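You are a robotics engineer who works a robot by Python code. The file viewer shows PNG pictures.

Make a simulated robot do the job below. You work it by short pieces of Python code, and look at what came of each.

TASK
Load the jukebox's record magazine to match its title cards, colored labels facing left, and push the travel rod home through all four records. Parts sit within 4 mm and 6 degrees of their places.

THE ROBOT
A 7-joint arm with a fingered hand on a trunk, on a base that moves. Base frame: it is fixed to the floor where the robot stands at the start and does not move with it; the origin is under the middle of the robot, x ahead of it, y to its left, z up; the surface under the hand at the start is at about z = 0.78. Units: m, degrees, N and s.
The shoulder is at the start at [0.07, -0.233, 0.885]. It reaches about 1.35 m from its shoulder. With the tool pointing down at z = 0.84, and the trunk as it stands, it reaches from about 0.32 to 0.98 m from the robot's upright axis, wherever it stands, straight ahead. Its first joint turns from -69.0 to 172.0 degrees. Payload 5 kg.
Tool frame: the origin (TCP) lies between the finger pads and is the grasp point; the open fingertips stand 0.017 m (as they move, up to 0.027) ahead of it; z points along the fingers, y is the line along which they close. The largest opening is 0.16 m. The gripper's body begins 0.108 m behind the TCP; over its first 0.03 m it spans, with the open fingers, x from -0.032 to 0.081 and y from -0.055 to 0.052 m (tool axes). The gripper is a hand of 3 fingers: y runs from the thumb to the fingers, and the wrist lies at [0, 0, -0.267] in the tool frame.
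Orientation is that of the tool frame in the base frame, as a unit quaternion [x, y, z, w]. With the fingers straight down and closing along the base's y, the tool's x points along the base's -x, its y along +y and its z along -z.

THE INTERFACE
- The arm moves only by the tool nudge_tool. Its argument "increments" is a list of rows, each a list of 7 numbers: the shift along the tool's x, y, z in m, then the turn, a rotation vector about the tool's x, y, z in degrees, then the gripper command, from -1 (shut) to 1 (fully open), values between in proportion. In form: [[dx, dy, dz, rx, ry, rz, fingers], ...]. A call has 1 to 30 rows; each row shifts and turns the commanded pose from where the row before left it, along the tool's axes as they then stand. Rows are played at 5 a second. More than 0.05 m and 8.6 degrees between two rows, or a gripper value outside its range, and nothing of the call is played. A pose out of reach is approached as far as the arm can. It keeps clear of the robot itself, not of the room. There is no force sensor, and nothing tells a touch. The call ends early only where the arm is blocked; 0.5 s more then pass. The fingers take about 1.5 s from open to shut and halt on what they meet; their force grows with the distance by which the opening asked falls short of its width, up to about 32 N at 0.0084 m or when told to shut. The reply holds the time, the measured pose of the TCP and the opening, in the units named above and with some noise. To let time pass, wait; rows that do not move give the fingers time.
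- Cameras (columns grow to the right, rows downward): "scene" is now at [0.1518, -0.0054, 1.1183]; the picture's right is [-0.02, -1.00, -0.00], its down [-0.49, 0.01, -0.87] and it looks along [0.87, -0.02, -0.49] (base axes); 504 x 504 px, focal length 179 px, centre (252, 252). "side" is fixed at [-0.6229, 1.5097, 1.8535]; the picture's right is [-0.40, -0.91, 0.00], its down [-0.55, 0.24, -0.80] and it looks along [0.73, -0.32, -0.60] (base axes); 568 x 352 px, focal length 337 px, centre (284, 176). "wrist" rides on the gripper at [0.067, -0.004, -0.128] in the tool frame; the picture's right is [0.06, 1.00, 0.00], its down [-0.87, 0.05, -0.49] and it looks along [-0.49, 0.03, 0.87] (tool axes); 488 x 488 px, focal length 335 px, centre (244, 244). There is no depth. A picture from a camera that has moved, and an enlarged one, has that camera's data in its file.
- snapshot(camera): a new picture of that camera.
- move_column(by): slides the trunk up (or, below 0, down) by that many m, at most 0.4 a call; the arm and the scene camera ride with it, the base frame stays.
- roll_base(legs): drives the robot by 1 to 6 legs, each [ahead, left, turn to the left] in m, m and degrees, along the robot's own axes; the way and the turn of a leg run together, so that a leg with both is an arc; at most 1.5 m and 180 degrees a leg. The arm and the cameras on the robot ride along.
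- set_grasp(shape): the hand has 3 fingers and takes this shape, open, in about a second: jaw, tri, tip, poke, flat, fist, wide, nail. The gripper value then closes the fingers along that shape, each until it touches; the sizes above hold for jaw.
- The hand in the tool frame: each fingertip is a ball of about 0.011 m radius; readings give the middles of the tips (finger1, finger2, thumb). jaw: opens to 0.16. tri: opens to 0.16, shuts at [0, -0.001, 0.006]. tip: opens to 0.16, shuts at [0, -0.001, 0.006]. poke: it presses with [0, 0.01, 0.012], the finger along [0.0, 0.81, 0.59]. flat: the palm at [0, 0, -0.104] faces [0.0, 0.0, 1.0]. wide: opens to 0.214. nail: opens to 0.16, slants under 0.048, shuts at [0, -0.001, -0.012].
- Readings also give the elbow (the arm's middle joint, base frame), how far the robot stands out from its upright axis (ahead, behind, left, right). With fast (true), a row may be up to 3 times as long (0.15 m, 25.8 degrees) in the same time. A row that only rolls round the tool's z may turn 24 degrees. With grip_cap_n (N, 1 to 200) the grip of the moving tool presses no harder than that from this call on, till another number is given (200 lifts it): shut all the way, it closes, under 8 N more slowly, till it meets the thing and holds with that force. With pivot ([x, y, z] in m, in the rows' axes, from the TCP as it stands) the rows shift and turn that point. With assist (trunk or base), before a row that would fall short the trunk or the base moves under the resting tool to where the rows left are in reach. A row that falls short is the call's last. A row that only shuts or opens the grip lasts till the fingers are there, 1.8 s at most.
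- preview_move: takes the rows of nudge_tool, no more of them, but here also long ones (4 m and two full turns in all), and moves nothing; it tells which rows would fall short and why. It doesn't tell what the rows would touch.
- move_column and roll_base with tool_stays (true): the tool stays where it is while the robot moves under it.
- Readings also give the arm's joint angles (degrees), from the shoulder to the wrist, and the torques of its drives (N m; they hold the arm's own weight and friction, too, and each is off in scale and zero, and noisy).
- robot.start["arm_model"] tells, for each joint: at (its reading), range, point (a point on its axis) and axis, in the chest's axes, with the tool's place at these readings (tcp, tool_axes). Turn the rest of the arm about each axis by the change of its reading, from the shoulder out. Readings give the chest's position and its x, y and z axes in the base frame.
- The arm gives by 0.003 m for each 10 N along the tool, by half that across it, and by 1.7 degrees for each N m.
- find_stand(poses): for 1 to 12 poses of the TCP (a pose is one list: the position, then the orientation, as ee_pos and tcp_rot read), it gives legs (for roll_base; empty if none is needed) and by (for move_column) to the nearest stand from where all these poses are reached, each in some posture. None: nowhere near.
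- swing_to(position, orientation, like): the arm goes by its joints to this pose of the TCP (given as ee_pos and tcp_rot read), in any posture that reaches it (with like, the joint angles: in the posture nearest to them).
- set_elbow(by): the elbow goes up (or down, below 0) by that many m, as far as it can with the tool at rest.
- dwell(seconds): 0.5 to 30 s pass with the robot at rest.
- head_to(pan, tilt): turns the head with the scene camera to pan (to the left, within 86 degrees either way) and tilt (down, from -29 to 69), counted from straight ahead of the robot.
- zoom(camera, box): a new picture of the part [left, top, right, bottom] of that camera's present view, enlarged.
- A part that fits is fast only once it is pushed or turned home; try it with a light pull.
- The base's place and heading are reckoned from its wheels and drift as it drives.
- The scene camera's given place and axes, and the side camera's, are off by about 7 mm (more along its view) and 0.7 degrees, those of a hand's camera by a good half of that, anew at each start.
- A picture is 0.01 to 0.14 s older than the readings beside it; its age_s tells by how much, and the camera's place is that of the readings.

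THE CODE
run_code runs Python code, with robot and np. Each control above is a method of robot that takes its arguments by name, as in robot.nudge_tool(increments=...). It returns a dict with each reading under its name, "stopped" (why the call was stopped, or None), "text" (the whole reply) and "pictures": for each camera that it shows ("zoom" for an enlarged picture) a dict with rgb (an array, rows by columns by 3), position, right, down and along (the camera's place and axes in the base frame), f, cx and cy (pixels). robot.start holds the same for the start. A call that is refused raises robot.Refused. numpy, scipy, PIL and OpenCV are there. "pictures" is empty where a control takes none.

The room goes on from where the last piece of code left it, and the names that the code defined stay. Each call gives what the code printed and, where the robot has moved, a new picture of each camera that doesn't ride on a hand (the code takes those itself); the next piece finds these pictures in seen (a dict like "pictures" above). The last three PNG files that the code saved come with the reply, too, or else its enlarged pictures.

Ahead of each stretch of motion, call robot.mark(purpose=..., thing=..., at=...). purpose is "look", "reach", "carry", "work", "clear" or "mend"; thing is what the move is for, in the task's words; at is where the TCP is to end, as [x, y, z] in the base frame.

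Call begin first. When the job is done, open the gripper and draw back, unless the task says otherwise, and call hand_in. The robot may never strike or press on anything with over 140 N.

Request:
begin()

```text
The code runs in /workdir/runs/start0.
clock: 0.0
ee_pos: [0.7044, -0.2141, 1.0998]
tcp_rot: [0.0, 1.0, 0.001, 0.001]
finger_gap: 0.1601
shape: jaw
fingertips: [[0.0145, 0.0902, 0.0073], [-0.0153, 0.0904, 0.0064], [0.0004, -0.0924, 0.0044]]
joint angles: [160.6, 15.4, -144.0, 85.1, -83.7, 66.3, 38.6]
joint torques: [44.22, -6.13, 10.2, -13.31, 0.23, -0.07, -0.09]
elbow: [0.2791, -0.36, 1.3932]
trunk travel left (down, up): [-0.275, 0.665]
robot x, y, heading: [0.0008, 0.0007, 0.0]
stands out: [0.765, 0.28, 0.28, 0.46]
chest position: [0.003, -0.0029, 0.884]
chest axes: [[1.0, 0.0, -0.0034], [0.0, 1.0, 0.0029], [0.0034, -0.0029, 1.0]]
head pan, tilt: [-1.2, 29.0]
at 0 s; pictures: scene, side
```

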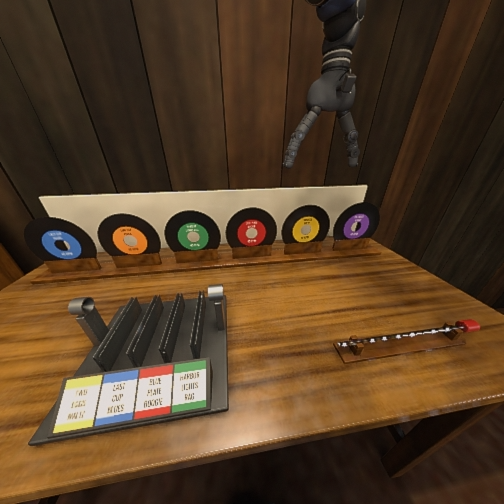

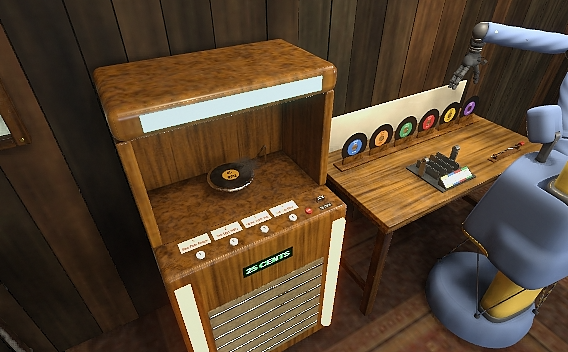

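```python
import numpy as np, json
from PIL import Image
print({k:(v if k not in('pictures','text') else None) for k,v in robot.start.items()})
for k,p in robot.start['pictures'].items():
    print(k,{a:b for a,b in p.items() if a!='rgb'})
z1=robot.zoom(camera='scene',box=[20,270,250,460])
z2=robot.zoom(camera='scene',box=[15,170,215,300])
z3=robot.zoom(camera='scene',box=[195,170,395,300])
```

```text
{'stopped': None, 'text': None, 'clock': 0.0, 'ee_pos': [0.7044, -0.2141, 1.0998], 'tcp_rot': [0.0, 1.0, 0.001, 0.001], 'finger_gap': 0.1601, 'shape': 'jaw', 'fingertips': [[0.0145, 0.0902, 0.0073], [-0.0153, 0.0904, 0.0064], [0.0004, -0.0924, 0.0044]], 'joint angles': [160.6, 15.4, -144.0, 85.1, -83.7, 66.3, 38.6], 'joint torques': [44.22, -6.13, 10.2, -13.31, 0.23, -0.07, -0.09], 'elbow': [0.2791, -0.36, 1.3932], 'trunk travel left (down, up)': [-0.275, 0.665], 'robot x, y, heading': [0.0008, 0.0007, 0.0], 'stands out': [0.765, 0.28, 0.28, 0.46], 'chest position': [0.003, -0.0029, 0.884], 'chest axes': [[1.0, 0.0, -0.0034], [0.0, 1.0, 0.0029], [0.0034, -0.0029, 1.0]], 'head pan, tilt': [-1.2, 29.0], 'pictures': None, 'arm_model': {'at': [160.62, 15.37, -143.97, 85.08, -83.74, 66.26, 38.62], 'range': [[-66.0, 170.0], [-23.0, 147.0], [-147.0, 147.0], [2.0, 144.0], [-84.0, 84.0], [-115.0, 115.0], [-172.0, 172.0]], 'point': [[0.067, -0.1427, 0.0012], [0.067, -0.2306, 0.0014], [0.1203, -0.2748, 0.155], [0.2756, -0.3566, 0.5088], [0.6409, -0.1383, 0.5258], [0.6949, -0.2059, 0.4885], [0.6952, -0.2061, 0.4335]], 'axis': [[0.0, -1.0, 0.0029], [0.9445, -0.001, -0.3286], [0.3169, -0.2624, 0.9115], [-0.4851, 0.7809, 0.3934], [0.2458, -0.31, 0.9184], [0.7813, 0.6242, 0.0016], [0.006, -0.0049, -1.0]], 'slides': [False, False, False, False, False, False, False], 'tcp': [0.6965, -0.2072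, 0.2218], 'tool_axes': [[-1.0, -0.0001, -0.006], [-0.0001, 1.0, -0.0049], [0.006, -0.0049, -1.0]]}}
scene {'position': array([ 0.1518, -0.0054,  1.1183]), 'right': array([-0.0216, -0.9998, -0.0028]), 'down': array([-0.4871,  0.013 , -0.8732]), 'along': array([ 0.8731, -0.0175, -0.4873]), 'f': 179.1, 'cx': 252.0, 'cy': 252.0, 'age_s': 0.025}
wrist {'position': array([ 0.6373, -0.2174,  1.2286]), 'right': array([-0.0615,  0.9982,  0.0011]), 'down': array([0.8697, 0.0531, 0.4909]), 'along': array([ 0.4899,  0.0312, -0.8712]), 'f': 335.2, 'cx': 244.0, 'cy': 244.0, 'age_s': 0.04}
side {'position': array([-0.6229,  1.5097,  1.8535]), 'right': array([-0.4042, -0.9147,  0.    ]), 'down': array([-0.5502,  0.2432, -0.7988]), 'along': array([ 0.7307, -0.3229, -0.6015]), 'f': 337.2, 'cx': 284.0, 'cy': 176.0, 'age_s': 0.052}
at 0 s; pictures: 002_zoom.png, 003_zoom.png, 004_zoom.png
```

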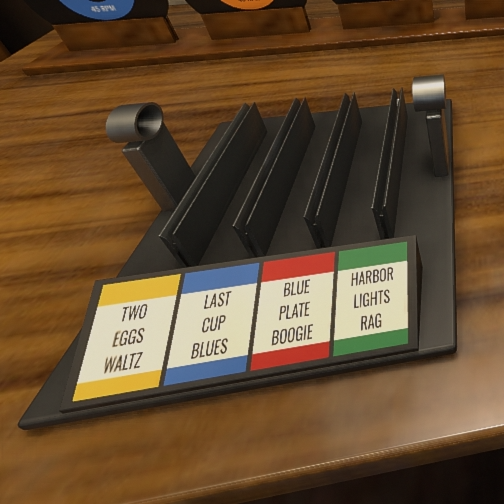

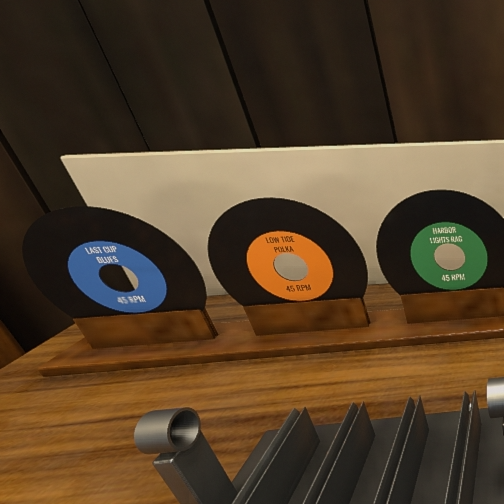

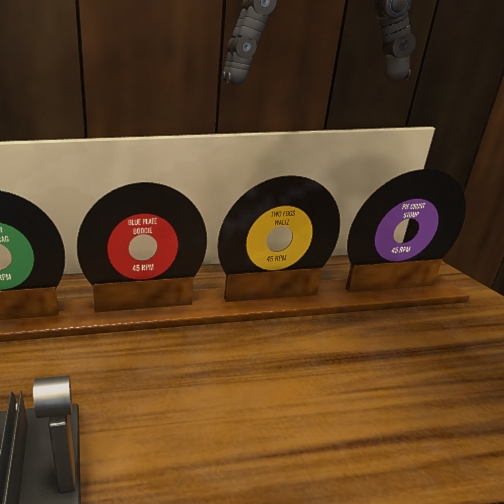

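```python
z4=robot.zoom(camera='scene',box=[325,270,495,400])
z5=robot.zoom(camera='side',box=[390,130,490,210])
w=robot.snapshot(camera='wrist')
print(z1['pictures'].keys(), {a:b for a,b in z1['pictures']['zoom'].items() if a!='rgb'})
Image.fromarray(z4['pictures']['zoom']['rgb']).save('a.png')
Image.fromarray(z5['pictures']['zoom']['rgb']).save('b.png')
Image.fromarray(w['pictures']['wrist']['rgb']).save('c.png')
```

```text
dict_keys(['zoom']) {'position': array([ 0.1518, -0.0054,  1.1183]), 'right': array([-0.0216, -0.9998, -0.0028]), 'down': array([-0.4871,  0.013 , -0.8732]), 'along': array([ 0.8731, -0.0175, -0.4873]), 'f': 392.6, 'cx': 508.4, 'cy': 4.4, 'age_s': 0.025}
at 0 s; pictures: a.png, b.png, c.png
```

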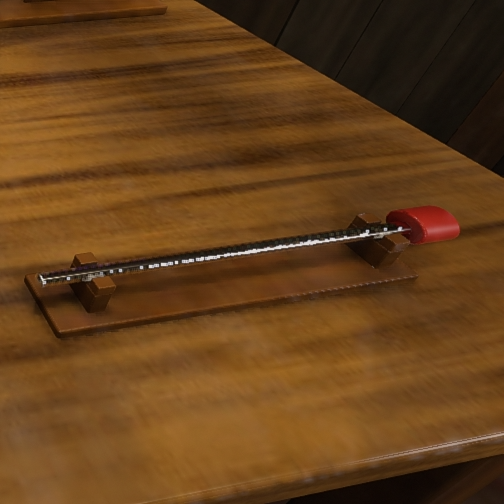

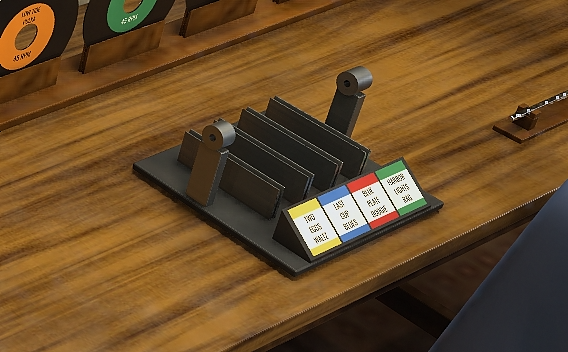

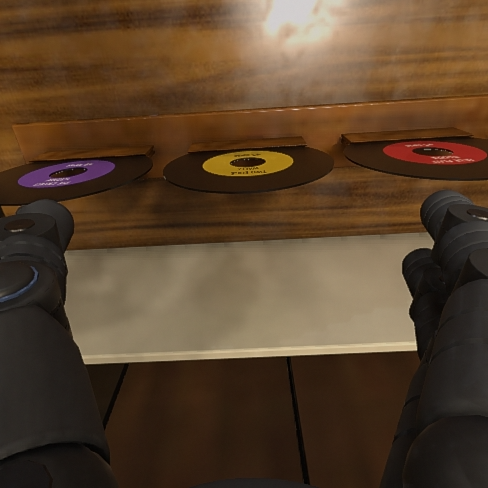

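```python
def Z(cam,box):
    return robot.zoom(camera=cam,box=box)['pictures']['zoom']
def ray(p,u,v):
    d=p['along']+p['right']*(u-p['cx'])/p['f']+p['down']*(v-p['cy'])/p['f']
    return np.array(p['position']),d/np.linalg.norm(d)
def onz(p,u,v,z):
    o,d=ray(p,u,v); return o+d*(z-o[2])/d[2]
def proj(p,X):
    d=np.array(X)-p['position']; a=d@p['along']
    return np.stack([p['cx']+p['f']*(d@p['right'])/a,p['cy']+p['f']*(d@p['down'])/a],-1)
def tri(*obs):
    A=np.zeros((3,3));b=np.zeros(3);R=[]
    for p,u,v in obs:
        o,d=ray(p,u,v);M=np.eye(3)-np.outer(d,d);A+=M;b+=M@o;R.append((o,M))
    X=np.linalg.solve(A,b)
    return X,[float(np.linalg.norm(M@(X-o))) for o,M in R]
def save(p,n,s=1):
    im=Image.fromarray(p['rgb'] if isinstance(p,dict) else p)
    if s!=1: im=im.resize((int(im.width*s),int(im.height*s)),Image.LANCZOS)
    im.save(n)
np.set_printoptions(precision=4,suppress=True)
sA=Z('scene',[60,280,150,370]); sB=Z('scene',[150,275,240,365]); 
dA=Z('side',[405,135,485,195])
save(sA,'a.png',2);save(sB,'b.png',2);save(dA,'c.png',2)
print(dA['rgb'].shape)
```

```text
(352, 568, 3)
at 0 s; pictures: a.png, b.png, c.png
```

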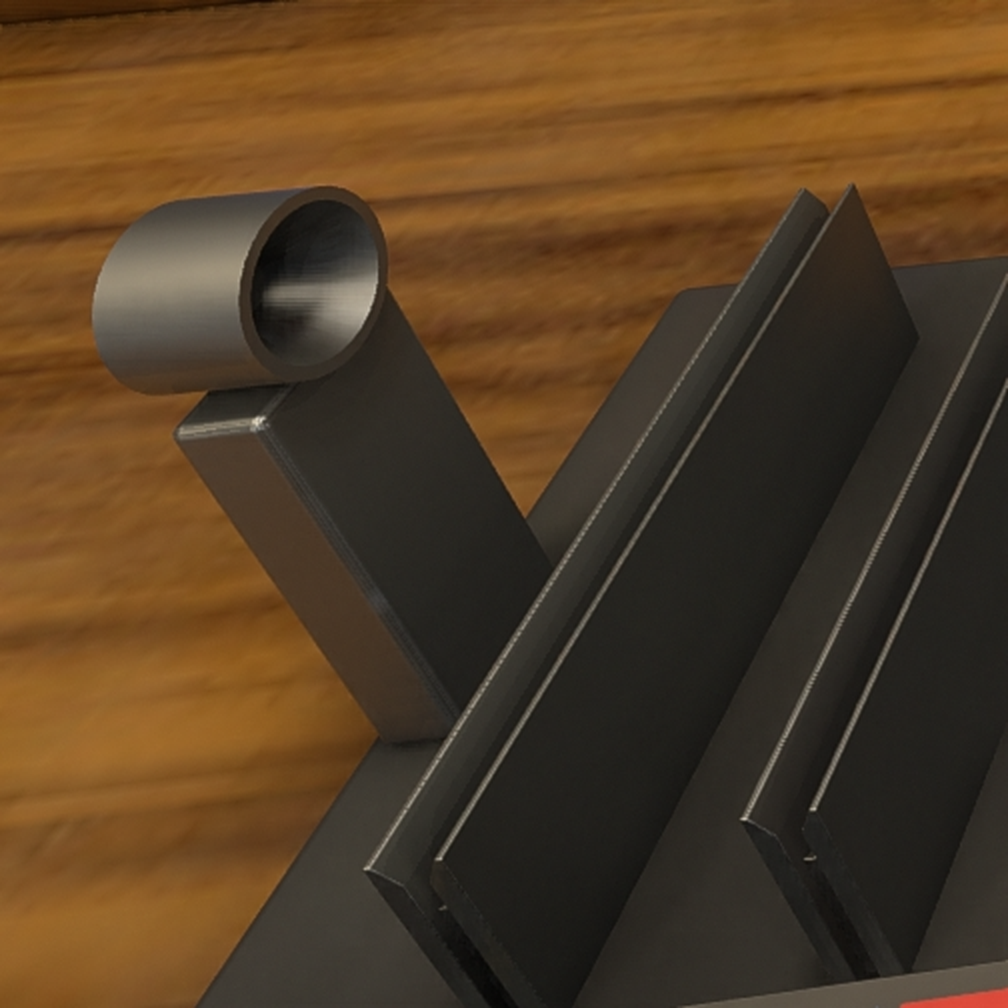

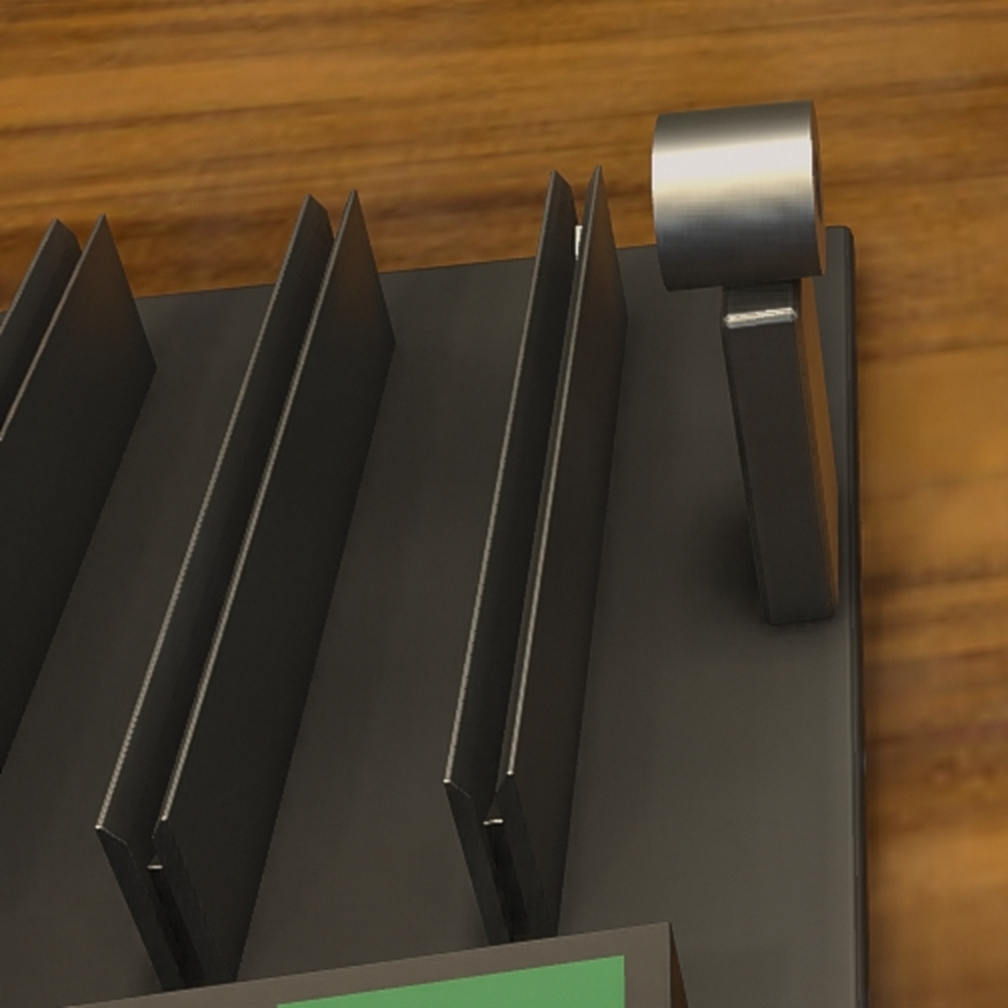

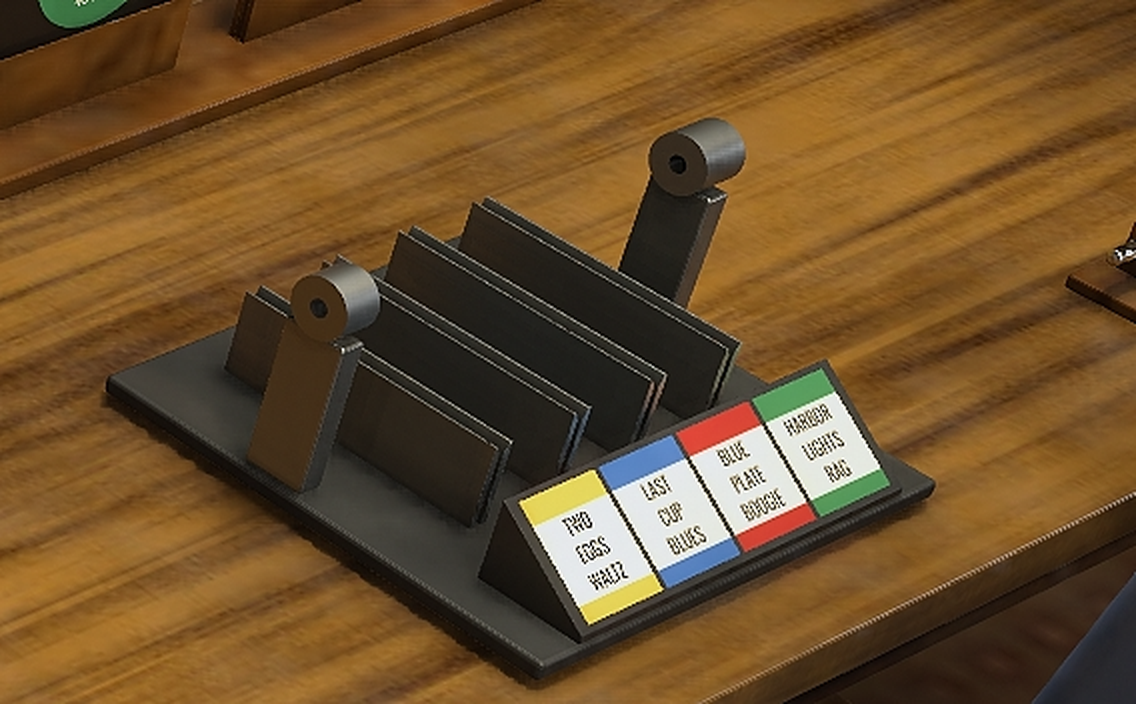

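```python
S={ '1nl':(sA,367,870),'1nr':(sA,438,860),'1fl':(sA,803,188),'1fr':(sA,853,184),
'2nl':(sA,743,820),'2nr':(sA,813,811),'2fl':(sB,55,220),'2fr':(sB,103,214),
'3nl':(sB,98,828),'3nr':(sB,163,820),'3fl':(sB,308,195),'3fr':(sB,355,190),
'4nl':(sB,446,781),'4nr':(sB,510,773),'4fl':(sB,553,171),'4fr':(sB,599,166)}
D={'1fl':(247,293),'1fr':(261,286),'1nl':(498,447),'1nr':(513,440),'2fl':(323,263),'2fr':(337,256),'2nl':(577,413),'2nr':(591,406),
'3fl':(399,232),'3fr':(413,226),'3nl':(654,381),'3nr':(667,374),'4fl':(473,204),'4fr':(487,197),'4nl':(727,349),'4nr':(741,342)}
for k in S:
    p,u,v=S[k]
    X,r=tri((p,u/2,v/2),(dA,D[k][0]/2,D[k][1]/2))
    print(k,X,np.round(r,4))
Z1=z1['pictures']['zoom']
print('nl',tri((Z1,18,424),(dA,541/2,668/2)))
print('nr',tri((Z1,456,347),(dA,934/2,481/2)))
print('fl',tri((Z1,221,122),(dA,107/2,378/2)))
rA=Z('side',[335,110,425,170]); rB=Z('side',[400,85,490,145]); rC=Z('side',[470,125,545,175])
save(rA,'a.png',2);save(rB,'b.png',2);save(rC,'c.png',2)
```

```text
1nl [0.3172 0.2375 0.8401] [0.0025 0.0025]
1nr [0.3181 0.2284 0.8405] [0.0026 0.0026]
1fl [0.4531 0.2541 0.8393] [0.0015 0.0015]
1fr [0.4543 0.2448 0.8396] [0.0012 0.0012]
2nl [0.3219 0.1887 0.8412] [0.003 0.003]
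2nr [0.323  0.1796 0.8414] [0.0028 0.0028]
2fl [0.458  0.2055 0.8398] [0.0017 0.0017]
2fr [0.4591 0.1963 0.8403] [0.0016 0.0016]
3nl [0.3266 0.1401 0.8419] [0.0036 0.0036]
3nr [0.3277 0.1313 0.8422] [0.0033 0.0033]
3fl [0.4624 0.1566 0.8412] [0.0017 0.0017]
3fr [0.4633 0.1475 0.8415] [0.0017 0.0017]
4nl [0.3318 0.0921 0.8425] [0.0039 0.0039]
4nr [0.3327 0.083  0.843 ] [0.0038 0.0038]
4fl [0.4665 0.1084 0.8422] [0.0022 0.0022]
4fr [0.4674 0.0992 0.8429] [0.002 0.002]
nl (array([0.2351, 0.278 , 0.7931]), [0.0037918592055984674, 0.0037918592055982614])
nr (array([0.2623, 0.0257, 0.7969]), [0.005381910510608193, 0.005381910510608321])
fl (array([0.4724, 0.3055, 0.794 ]), [0.001479250548329998, 0.0014792505483298957])
at 0 s; pictures: a.png, b.png, c.png
```

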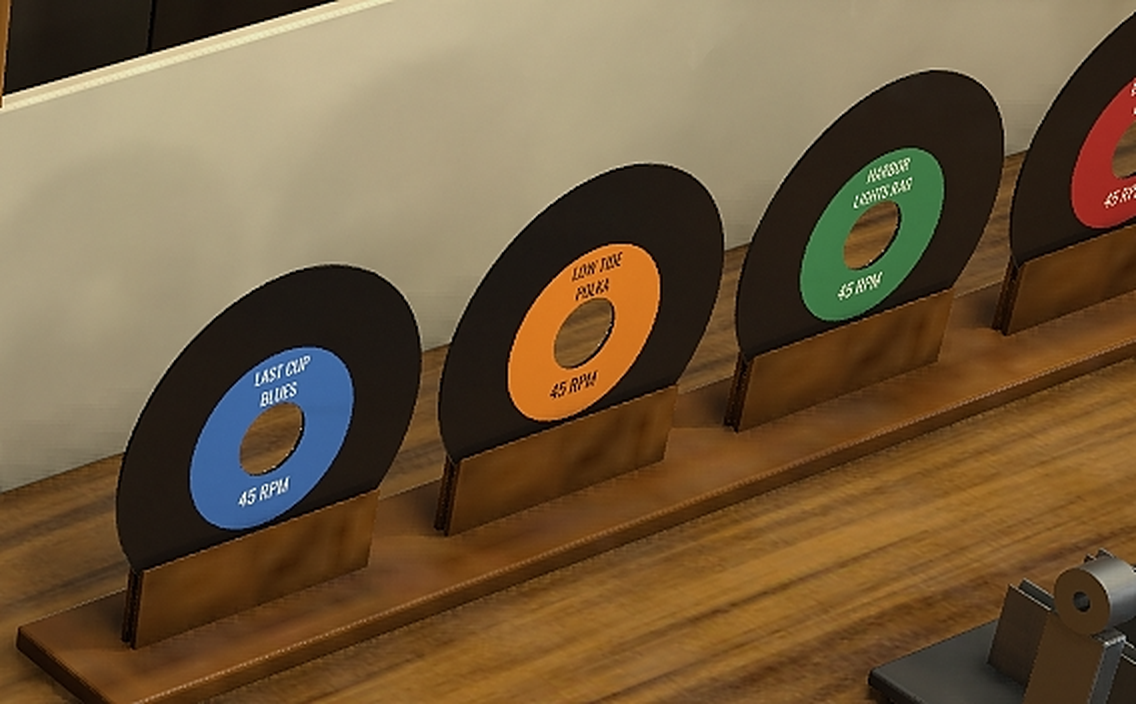

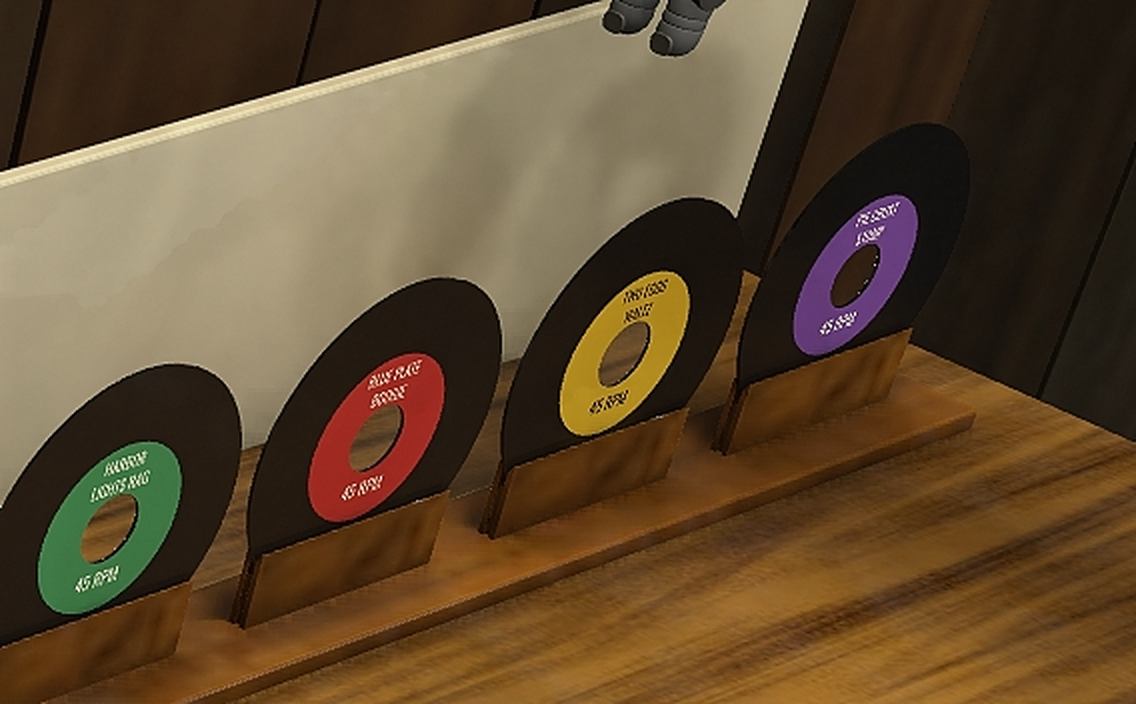

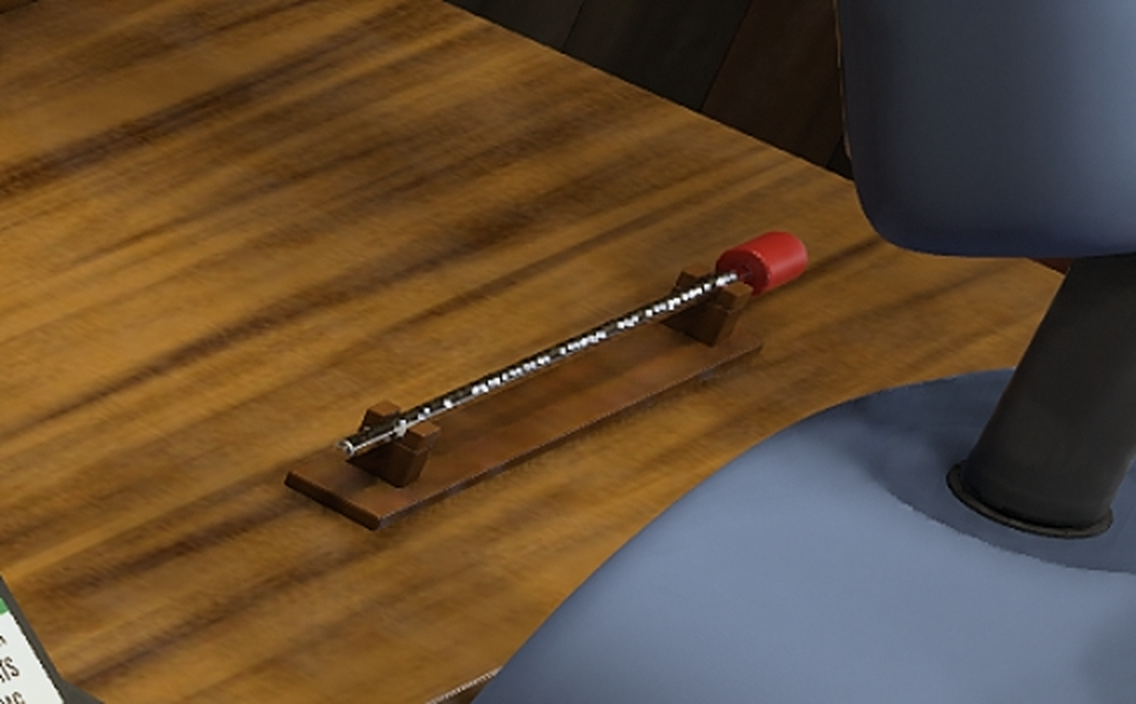

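```python
import cv2
from scipy.optimize import least_squares
from scipy.spatial.transform import Rotation as Rot
sc_c={'blue':(62,245),'orange':(130,240),'green':(193,237),'red':(251,233),'yellow':(306,230),'purple':(356,227)}
recS={k:Z('scene',[u-42,v-42,u+42,v+42]) for k,(u,v) in sc_c.items()}
sd_c={'blue':(354,147),'orange':(381,138),'green':(406,128),'red':(429,121),'yellow':(450,115),'purple':(470,108)}
recD={k:Z('side',[u-47,v-29,u+47,v+29]) for k,(u,v) in sd_c.items()}
recW={'yellow':Z('wrist',[155,75,345,265]),'red':Z('wrist',[330,80,488,238]),'purple':Z('wrist',[0,90,170,260])}
save(np.vstack([np.hstack([recS[k]['rgb'] for k in ['blue','orange','green']]),np.hstack([recS[k]['rgb'] for k in ['red','yellow','purple']])]),'a.png')
save(np.hstack([recW[k]['rgb'] for k in recW]),'b.png')
```

```text
at 0 s; pictures: a.png, b.png
```

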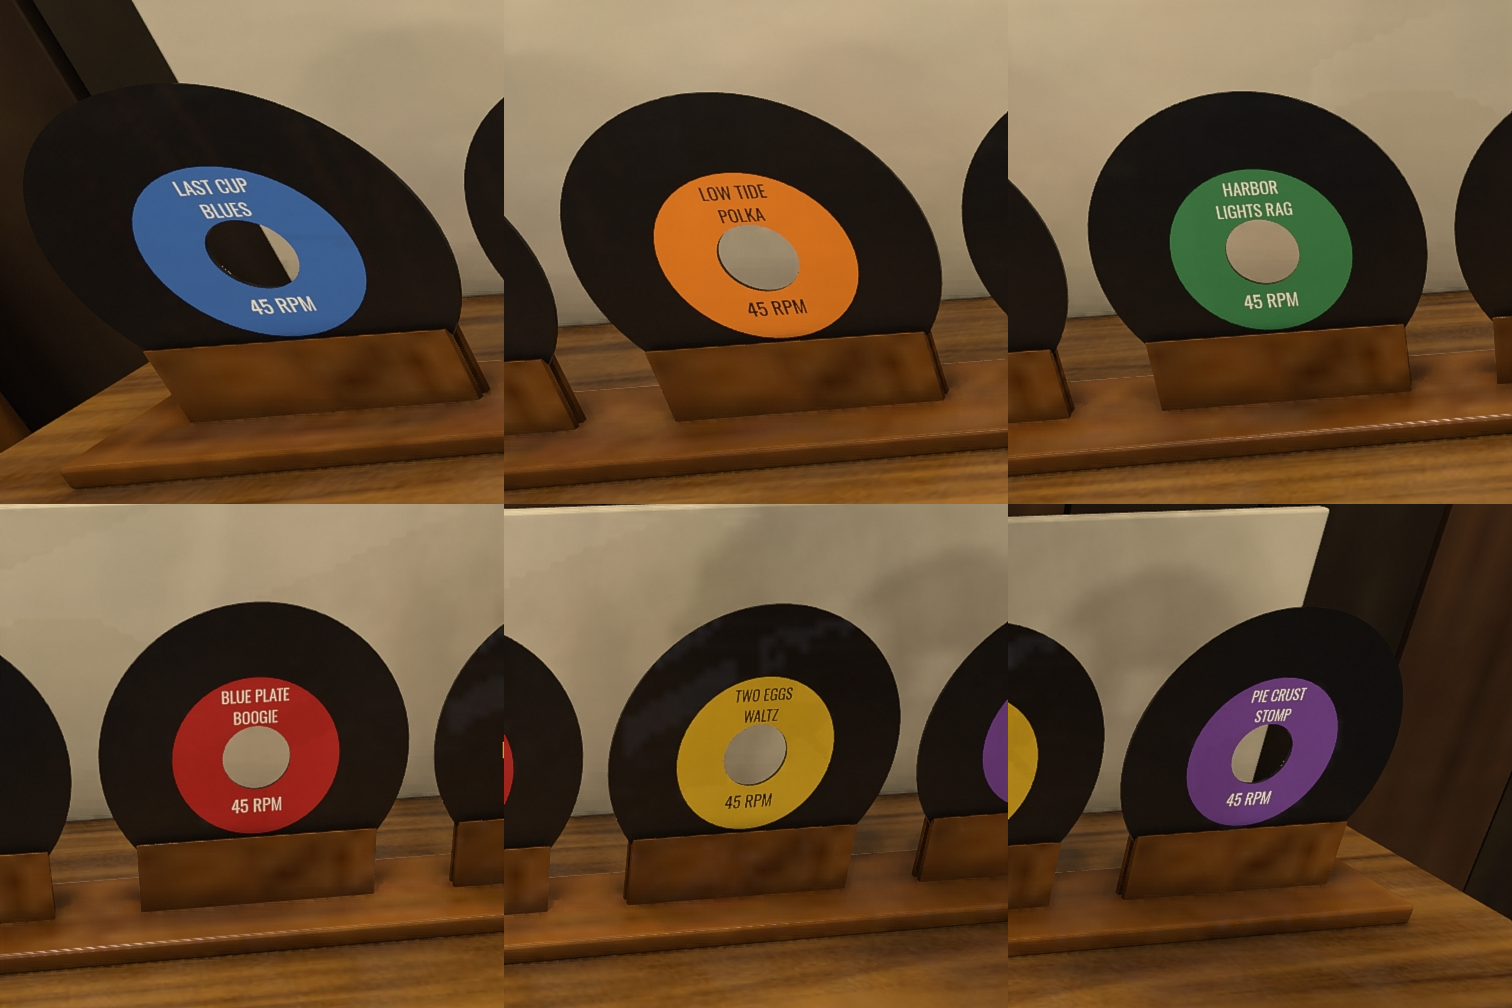

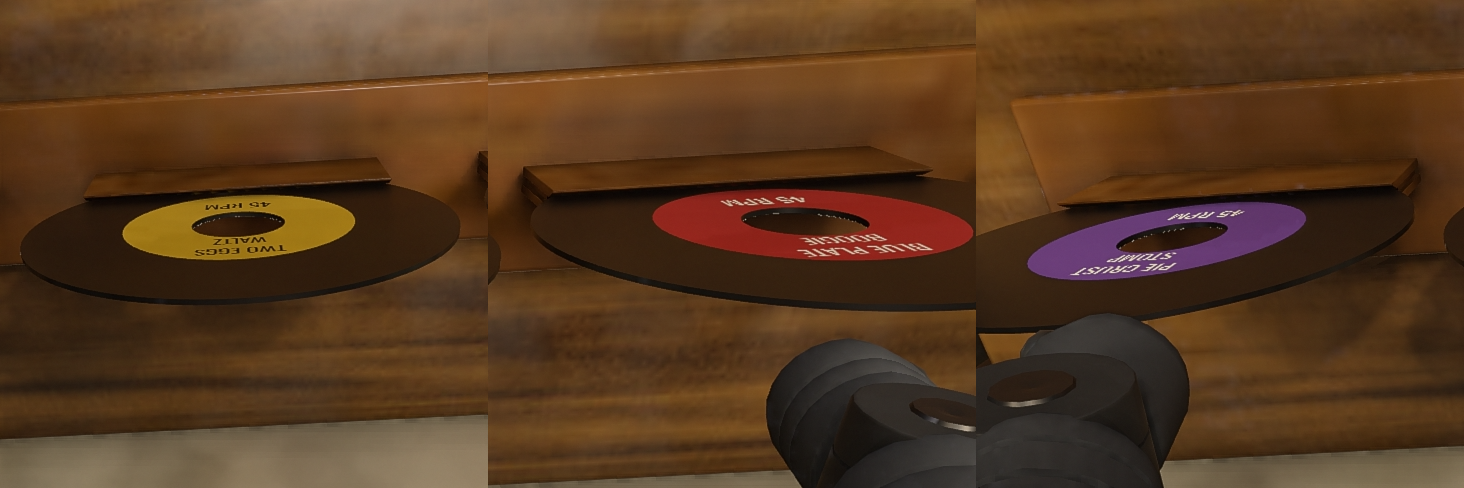

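```python
hues={'blue':(100,115),'orange':(8,18),'green':(55,80),'red':(-6,5),'yellow':(18,30),'purple':(130,150)}
def label_contour(p,k,near=None,vmin=None):
    hsv=cv2.cvtColor(p['rgb'],cv2.COLOR_RGB2HSV).astype(int)
    h=hsv[...,0].copy()
    if k=='red': h[h>150]-=180
    vm={'orange':170,'yellow':130}.get(k,75) if vmin is None else vmin
    m=((h>=hues[k][0])&(h<=hues[k][1])&(hsv[...,1]>(140 if k in('yellow','orange') else 80))&(hsv[...,2]>vm)).astype(np.uint8)
    m=cv2.morphologyEx(m,cv2.MORPH_CLOSE,np.ones((3,3),np.uint8))
    cs,_=cv2.findContours(m,cv2.RETR_EXTERNAL,cv2.CHAIN_APPROX_NONE)
    c=max(cs,key=cv2.contourArea)
    hull=cv2.convexHull(c)
    pts=c[:,0,:].astype(float)
    keep=np.array([abs(cv2.pointPolygonTest(hull,(float(a),float(b)),True))<1.2 for a,b in pts])
    pts=pts[keep]
    H,W=m.shape
    pts=pts[(pts[:,0]>2)&(pts[:,1]>2)&(pts[:,0]<W-3)&(pts[:,1]<H-3)]
    cen=pts.mean(0); n=pts-cen; n/=np.linalg.norm(n,axis=1)[:,None]
    return pts+0.5+0.45*n
LC={}
for cam,dd in (('scene',recS),('side',recD),('wrist',recW)):
    for k,p in dd.items():
        LC[cam,k]=label_contour(p,k)
        print(cam,k,len(LC[cam,k]),np.round(np.hstack(cv2.fitEllipse(LC[cam,k].astype(np.float32))),1))
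fS=Z('scene',[275,90,370,185]); fD=Z('side',[430,50,500,95])
save(fS,'a.png',2);save(fD,'b.png',2)
def toolR(r): return Rot.from_quat(r['tcp_rot']).as_matrix()
r0=robot.start
tips=np.array(r0['ee_pos'])+np.array(r0['fingertips'])@toolR(r0).T
print(tips); print(proj(fS,tips)*2); print(proj(fD,tips)*2)
```

```text
scene blue 569 [249.3 251.2 150.6 247.1 113.5]
scene orange 519 [252.  255.2 153.6 211.9 113. ]
scene green 485 [253.1 249.4 157.5 184.7 107.2]
scene red 457 [255.9 251.2 154.7 169.6  70.4]
scene yellow 433 [251.4 248.8 136.8 169.5  49.6]
scene purple 414 [254.3 247.6 120.8 173.1  46.8]
side blue 244 [288.4 177.9  65.6 107.7  38.4]
side orange 230 [286.1 177.6  59.  103.6  36.8]
side green 218 [283.6 187.8  54.  101.3  35.9]
side red 212 [282.1 183.6  50.1  99.7  35. ]
side yellow 204 [283.  176.3  45.1  96.8  34.7]
side purple 194 [281.  178.3  41.6  95.   34.4]
wrist yellow 471 [238.8 227.8  62.  233.6  86.6]
wrist red 655 [325.1 224.9  69.4 320.6  92.9]
wrist purple 569 [190.5 241.1  61.8 280.6  80.3]
[[ 0.6899 -0.1239  1.0927]
 [ 0.7197 -0.1237  1.0936]
 [ 0.704  -0.3065  1.0952]]
[[175.5198 772.29  ]
 [151.3565 762.4972]
 [858.2709 755.599 ]]
[[350.7584 582.5403]
 [289.8378 551.5382]
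 [685.7499 487.1448]]
at 0 s; pictures: a.png, b.png
```

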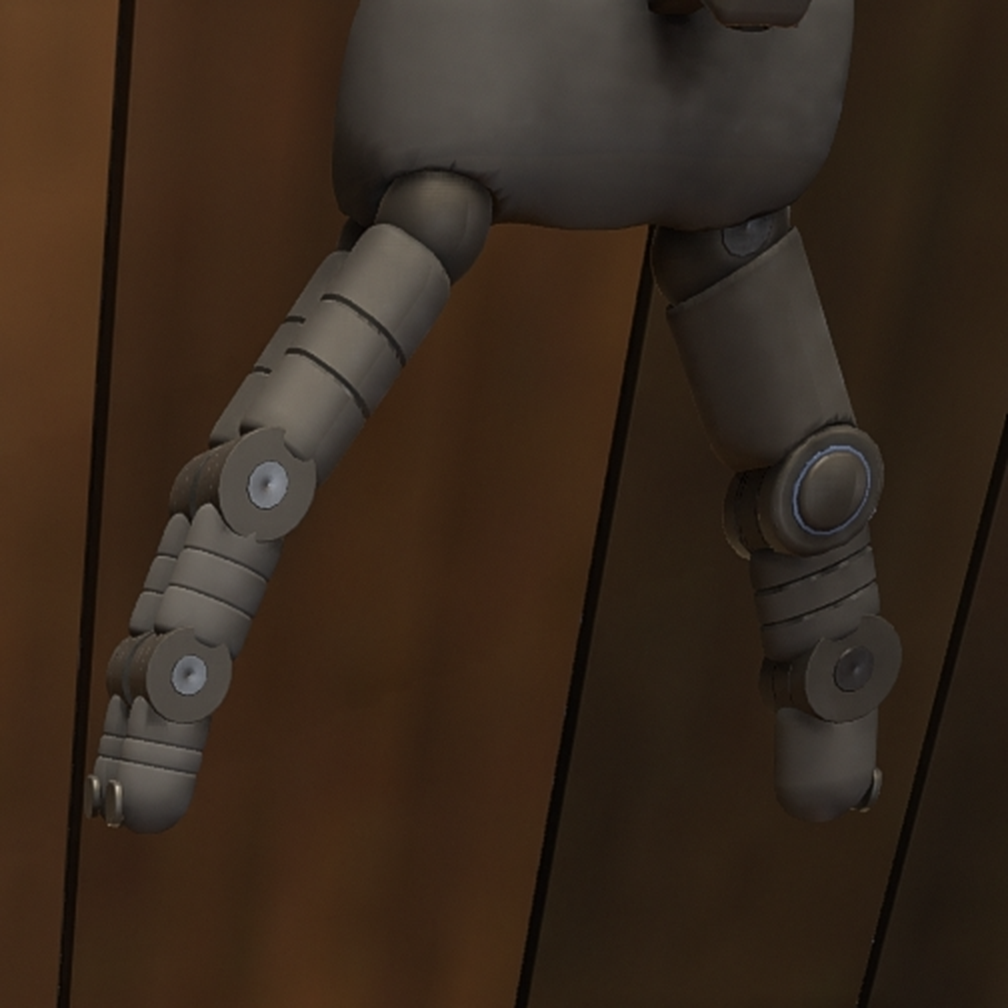

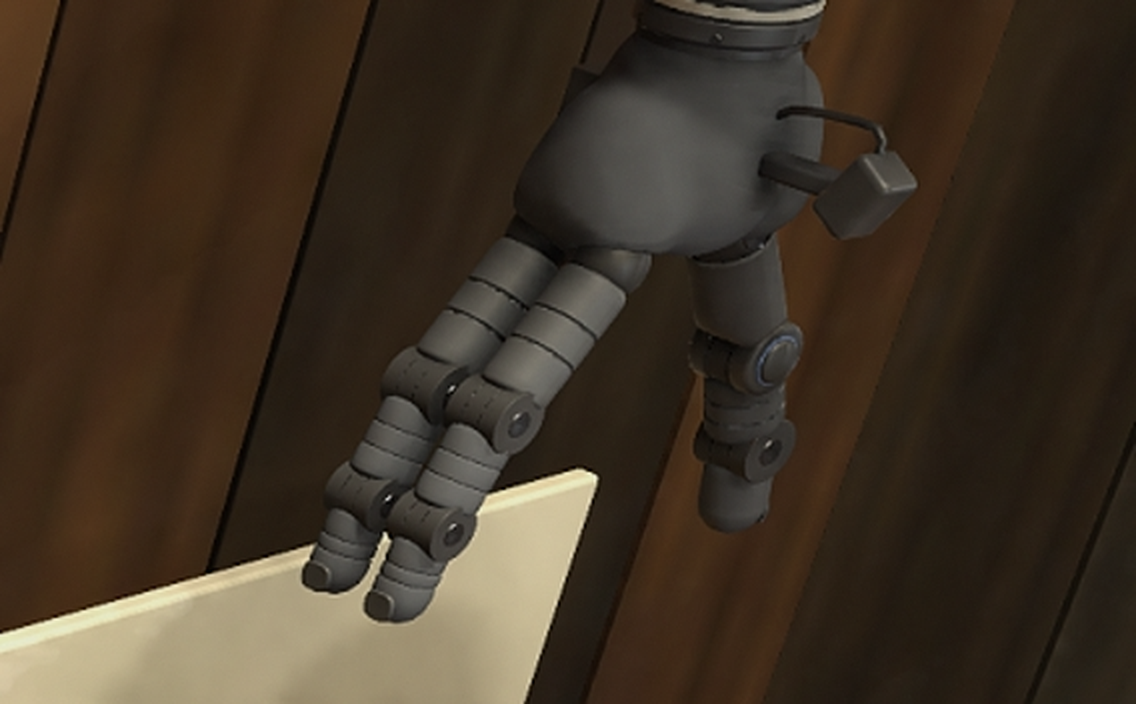

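```python
def camR(p):
    M=np.stack([p['right'],p['down'],p['along']],1); U,_,Vt=np.linalg.svd(M); return U@Vt
def corr(p,off):
    R=camR(p); R2=R@Rot.from_rotvec(off[3:]).as_matrix()
    q=dict(p); q['position']=p['position']+R@off[:3]; q['right'],q['down'],q['along']=R2.T
    return q
def rays(p,uv):
    uv=np.atleast_2d(uv)
    d=p['along']+np.outer((uv[:,0]-p['cx'])/p['f'],p['right'])+np.outer((uv[:,1]-p['cy'])/p['f'],p['down'])
    return d
def circ_res(p,uv,c,n,r):
    # approximate pixel distance of uv to the projected circle
    d=rays(p,uv); t=((c-p['position'])@n)/(d@n); X=p['position']+d*t[:,None]
    v=X-c; v/=np.linalg.norm(v,axis=1)[:,None]
    P=proj(p,c+r*v); tg=np.cross(n,v); T=proj(p,c+r*v+1e-4*tg)-P; T/=np.linalg.norm(T,axis=1)[:,None]
    e=uv-P
    return e[:,0]*T[:,1]-e[:,1]*T[:,0]
names=list(sc_c)
class Par:
    def __init__(s): s.x=[];s.i={}
    def add(s,k,v):
        v=np.atleast_1d(np.array(v,float)); s.i[k]=slice(len(s.x),len(s.x)+len(v)); s.x+=list(v)
    def un(s,x): return {k:x[i] for k,i in s.i.items()}
def magframe(P):
    x,y,yaw,z=P['mag']; return np.array([x,y,z]),np.array([np.cos(yaw),np.sin(yaw),0]),np.array([-np.sin(yaw),np.cos(yaw),0])
def magpt(P,k):
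    o,a,l=magframe(P); pitch,hl,hg=P['mdim']
    i=int(k[0]); return o+l*((2.5-i)*pitch+(hg if k[2]=='l' else -hg))+a*(hl if k[1]=='f' else -hl)
def recn(P,k):
    yaw=P['ryaw'][0]+P['r'+k][3]; lean=P['r'+k][4]
    return np.array([np.cos(yaw)*np.cos(lean),np.sin(yaw)*np.cos(lean),np.sin(lean)])
PT=[] # (cam,pic,uv,fn,sigma_px)
for k in S:
    p,u,v=S[k]; PT.append(('scene',p,np.array([u,v])/2,lambda P,k=k:magpt(P,k),1.0))
    PT.append(('side',dA,np.array(D[k])/2,lambda P,k=k:magpt(P,k),1.0))
for p,cam,uv,i in [(fS,'scene',(150,790),0),(fS,'scene',(824,779),2),(fD,'side',(402,592),0),(fD,'side',(338,561),1),(fD,'side',(733,501),2)]:
    PT.append((cam,p,np.array(uv)/2,lambda P,X=tips[i].copy():X,2.5))
def basept(P,sa,sl):
    o,a,l=magframe(P); an,af,hw,z=P['base']
    X=o+a*(af if sa>0 else -an)+l*sl*hw; X[2]=z; return X
for uvS,uvD,sa,sl in [((18,424),(541,668),-1,1),((456,347),(934,481),-1,-1),((221,122),(107,378),1,1),((452,100),None,1,-1)]:
    PT.append(('scene',Z1,np.array(uvS,float),lambda P,sa=sa,sl=sl:basept(P,sa,sl),1.5))
    if uvD: PT.append(('side',dA,np.array(uvD)/2,lambda P,sa=sa,sl=sl:basept(P,sa,sl),2))
CI=[] 
for (cam,k),pts in LC.items():
    p={'scene':recS,'side':recD,'wrist':recW}[cam][k]
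    CI.append((cam,p,pts[::len(pts)//24],k,2.0))
par=Par()
for c in('scene','side','wrist'): par.add(c,np.zeros(6))
par.add('mag',[0.39,0.165,0.11,0.84]); par.add('mdim',[0.049,0.068,0.0045]); par.add('base',[0.15,0.09,0.126,0.79])
par.add('ryaw',[0.11]); par.add('rl',[0.045]); par.add('rz',[0.88])
for k in names:
    a=LC['scene',k].mean(0);b=LC['side',k].mean(0)
    X,_=tri((recS[k],*a),(recD[k],*b)); par.add('r'+k,[*X,0,0])
def resid(x):
    P=par.un(x); R=[]
    for c,s in(('scene',1),('side',1),('wrist',0.6)):
        R.append(P[c]/(s*np.array([.005,.005,.008,.009,.009,.009])))
    for cam,p,uv,fn,s in PT: R.append((proj(corr(p,P[cam]),fn(P))-uv)/s)
    for cam,p,uv,k,s in CI: R.append(circ_res(corr(p,P[cam]),uv,P['r'+k][:3],recn(P,k),P['rl'][0])/s)
    for k in names:
        R.append([P['r'+k][3]/0.005,P['r'+k][4]/0.02,(P['r'+k][2]-P['rz'][0])/0.0004])
    return np.concatenate([np.ravel(r) for r in R])
sol=least_squares(resid,np.array(par.x),x_scale=0.01)
P=par.un(sol.x); sd=par.un(np.sqrt(np.diag(np.linalg.inv(sol.jac.T@sol.jac))))
for k in P: print(k,P[k],'+-',sd[k])
print(sol.cost,len(sol.fun))
```

```text
Traceback (most recent call last):
  File "code7", line 65, in <module>
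    sol=least_squares(resid,np.array(par.x),x_scale=0.01)
  File "code7", line 61, in resid
    for cam,p,uv,k,s in CI: R.append(circ_res(corr(p,P[cam]),uv,P['r'+k][:3],recn(P,k),P['rl'][0])/s)
                                              ~~~~^^^^^^^^^^
  File "code7", line 6, in corr
    q=dict(p); q['position']=p['position']+R@off[:3]; q['right'],q['down'],q['along']=R2.T
<run_path>.BrokenOff: this piece has run for an hour
at 0 s; pictures: none, as the robot has not moved
```

```python
import time, os
print(os.cpu_count())
t=time.time(); r=resid(np.array(par.x)); print(time.time()-t, len(r), np.sum(r**2), len(par.x))
t=time.time(); A=np.random.rand(500,60); np.linalg.svd(A,full_matrices=False); print(time.time()-t)
```

```text
2
0.014745950698852539 503 178837.257272646 62
0.01892876625061035
at 0 s; pictures: none, as the robot has not moved
```

```python
def gn(f,x0,it=15,tmax=120,verbose=False):
    x=np.array(x0,float); lam=1e-4; r=f(x); t0=time.time()
    for n in range(it):
        J=np.stack([(f(x+1e-6*e)-r)/1e-6 for e in np.eye(len(x))],1)
        H=J.T@J; g=J.T@r; ok=False
        for _ in range(8):
            dx=-np.linalg.solve(H+lam*np.diag(np.diag(H))+1e-9*np.eye(len(x)),g); r2=f(x+dx)
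            if r2@r2<r@r: ok=True;break
            lam*=10
        if not ok: break
        imp=r@r-r2@r2; x=x+dx; r=r2; lam=max(lam/30,1e-12)
        if verbose: print(n,r@r)
        if imp<1e-3 or time.time()-t0>tmax: break
    return x,r,np.sqrt(np.abs(np.diag(np.linalg.inv(H+1e-9*np.eye(len(x))))))
print(np.array(par.x))
x,r,s=gn(resid,par.x,verbose=True)
P=par.un(x); sd=par.un(s)
for k in P: print(k,P[k],'+-',sd[k])
```

```text
[ 0.      0.      0.      0.      0.      0.      0.      0.      0.
  0.      0.      0.      0.      0.      0.      0.      0.      0.
  0.39    0.165   0.11    0.84    0.049   0.068   0.0045  0.15    0.09
  0.126   0.79    0.11    0.045   0.88    0.6309  0.5399  0.8852  0.
  0.      0.6495  0.3526  0.8873  0.      0.      0.6664  0.1671  0.8897
  0.      0.      0.6812 -0.0153  0.8937  0.      0.      0.6932 -0.1924
  0.8992  0.      0.      0.7009 -0.3616  0.9066  0.      0.    ]
0 22694.841123375012
1 14830.197207869096
2 10659.612689230506
3 10150.219922710363
4 8340.568007897034
5 6691.31047308843
6 6427.404699085743
scene [ 0.0188 -0.005  -0.0061 -0.0007 -0.0265  0.005 ] +- [0.0018 0.0015 0.002  0.0023 0.0025 0.0013]
side [ 0.0035 -0.0062 -0.0249 -0.0051 -0.0109 -0.0061] +- [0.0043 0.0035 0.0067 0.0018 0.0019 0.002 ]
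wrist [ 0.0137 -0.0072  0.0138  0.0071 -0.0551  0.0109] +- [0.0017 0.0016 0.0014 0.0039 0.0037 0.0029]
mag [0.4011 0.17   0.1318 0.8372] +- [0.0019 0.0014 0.0026 0.0012]
mdim [0.0513 0.0707 0.0048] +- [0.0002 0.0003 0.0001]
base [0.1516 0.0947 0.1328 0.7915] +- [0.0007 0.0014 0.0008 0.0016]
ryaw [0.1888] +- [0.004]
rl [0.0482] +- [0.0002]
rz [0.8886] +- [0.0011]
rblue [ 0.6329  0.5557  0.8894 -0.0183  0.0129] +- [0.0024 0.0023 0.0011 0.0043 0.0087]
rorange [ 0.658   0.3628  0.8883 -0.0134  0.0209] +- [0.0021 0.0018 0.0011 0.0045 0.0098]
rgreen [ 0.6812  0.1707  0.8877 -0.0093  0.0225] +- [0.0019 0.0014 0.0011 0.0046 0.0105]
rred [ 0.7029 -0.0194  0.8881  0.0198  0.1143] +- [0.0017 0.0011 0.0011 0.0038 0.0046]
ryellow [ 0.726  -0.208   0.8871 -0.0426  0.0406] +- [0.0017 0.0012 0.0011 0.0038 0.005 ]
rpurple [ 0.7313 -0.3797  0.8909  0.0638 -0.0904] +- [0.0019 0.0016 0.0011 0.0037 0.0054]
at 0 s; pictures: none, as the robot has not moved
```

```python
def report(P):
    for cam,p,uv,fn,s in PT: print(cam,np.round(uv),np.round(proj(corr(p,P[cam]),fn(P))-uv,1))
    for cam,p,uv,k,s in CI:
        e=circ_res(corr(p,P[cam]),uv,P['r'+k][:3],recn(P,k),P['rl'][0]); print(cam,k,np.round(e).astype(int))
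report(P)
```

```text
scene [184. 435.] [ 0.5 -0.3]
side [249. 224.] [0.5 1.9]
scene [219. 430.] [ 0.7 -0.1]
side [256. 220.] [0.4 2. ]
scene [402.  94.] [0.2 2. ]
side [124. 146.] [-0.7 -0.1]
scene [426.  92.] [-0.1  1.4]
side [130. 143.] [-0.4  0.3]
scene [372. 410.] [-0.2 -0.2]
side [288. 206.] [0.1 1. ]
scene [406. 406.] [-0.8 -0.3]
side [296. 203.] [0.4 1.2]
scene [ 28. 110.] [0.1 0.7]
side [162. 132.] [-0.2 -1.2]
scene [ 52. 107.] [0.2 1.2]
side [168. 128.] [-0.  -0.6]
scene [ 49. 414.] [-1.1 -0.3]
side [327. 190.] [-0.1 -0.4]
scene [ 82. 410.] [-0.4 -0.7]
side [334. 187.] [ 0.5 -0.1]
scene [154.  98.] [0.3 0.2]
side [200. 116.] [-0.5 -1.3]
scene [178.  95.] [0.2 0.3]
side [206. 113.] [-0.5 -1.2]
scene [223. 390.] [-0.8  0.1]
side [364. 174.] [ 0.8 -1.5]
scene [255. 386.] [-0.8 -0.2]
side [370. 171.] [ 0.7 -1.1]
scene [276.  86.] [ 1.2 -0.4]
side [236. 102.] [-0.6 -2.7]
scene [300.  83.] [ 1.1 -0.2]
side [244.  98.] [-0.8 -2. ]
scene [ 75. 395.] [-2.5  2.7]
scene [412. 390.] [ 5.7 -6.8]
side [201. 296.] [-5.1  2.5]
side [169. 280.] [-3.2  2.3]
side [366. 250.] [-1.9  0.4]
scene [ 18. 424.] [ 0.6 -1. ]
side [270. 334.] [2.2 2. ]
scene [456. 347.] [-0.2  0.2]
side [467. 240.] [ 2.6 -1.5]
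scene [221. 122.] [0.  1.2]
side [ 54. 189.] [-0.7  1.1]
scene [452. 100.] [ 0.5 -1.5]
scene blue [ 1  1  0 -1 -2 -3 -2 -2 -1 -1 -1 -1 -1 -1 -1 -2 -4 -4 -3 -3 -2 -1 -1 -1
  1]
scene orange [ 0  0 -1 -2 -3 -3 -2 -3 -2 -1 -1 -1 -2  0  0 -1 -2 -3 -3 -3 -2 -2 -1 -1
 -1]
scene green [-1 -1 -1 -1 -2 -2 -2 -2 -2 -2 -1 -1 -1  0  0  0 -1 -1 -2 -2 -2 -2 -2 -1
 -1]
scene red [ 2  2  3  2  2  0 -1 -1 -1  1  2  3  4  5  5  4  3  1  0 -2 -3 -2 -2  0
  1]
scene yellow [-2 -1  0  0  1  1  1  1  0  1  0  0 -1 -1 -1 -2 -2 -4 -5 -5 -6 -6 -4 -3
 -2]
scene purple [ -4  -5  -4  -3  -2  -1   0   0  -1  -4  -9 -11 -11  -9  -6  -3   0   2
   4   6   6   6   2  -2  -5]
side blue [ 1  0  1  1  2  2  1  1  1 -1 -2 -3 -3 -1  0  1  1  2  2  2  3  2  2  1
  0]
side orange [-1 -1  0  1  1  2  1  2  1  1  0  0 -1 -2 -1  1  2  2  2  2  2  2  1  0
 -1 -2]
side green [-1  0  1  2  2  3  2  2  2  2  1  0  0  1  1  2  3  2  2  2  1  0 -1 -3
 -2]
side red [ 2  3  4  6  6  6  5  5  4  3  2  2  2  3  5  6  6  6  6  5  5  4  3  0
 -2 -2  1]
side yellow [-1 -1 -1 -1  0  1  0  0  0 -1 -2 -1  0  1  2  3  2  3  3  3  2  2  2  0
 -1 -2]
side purple [  2   0   2   3   4   5   6   7   7   7   6   3  -5 -10  -6  -4  -1   1
   3   4   4   5   6   5   3]
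wrist yellow [  0   1   2   5   6   7   7   4  -6  -3  -2  -1   1   1   2   2   4   3
   2   0 -17 -13  -7  -3  -1]
wrist red [  2   6  11  15  20  23  14  15  17  20  23  25  27  28  28  26  22  -1
 -17 -40 -28 -17 -11  -6   0]
wrist purple [-27 -39 -28 -22 -16 -10  -4   2   8  15  14   8   9  11  14  17  20  23
  26  27  29  28  13  -4 -17]
at 0 s; pictures: none, as the robot has not moved
```

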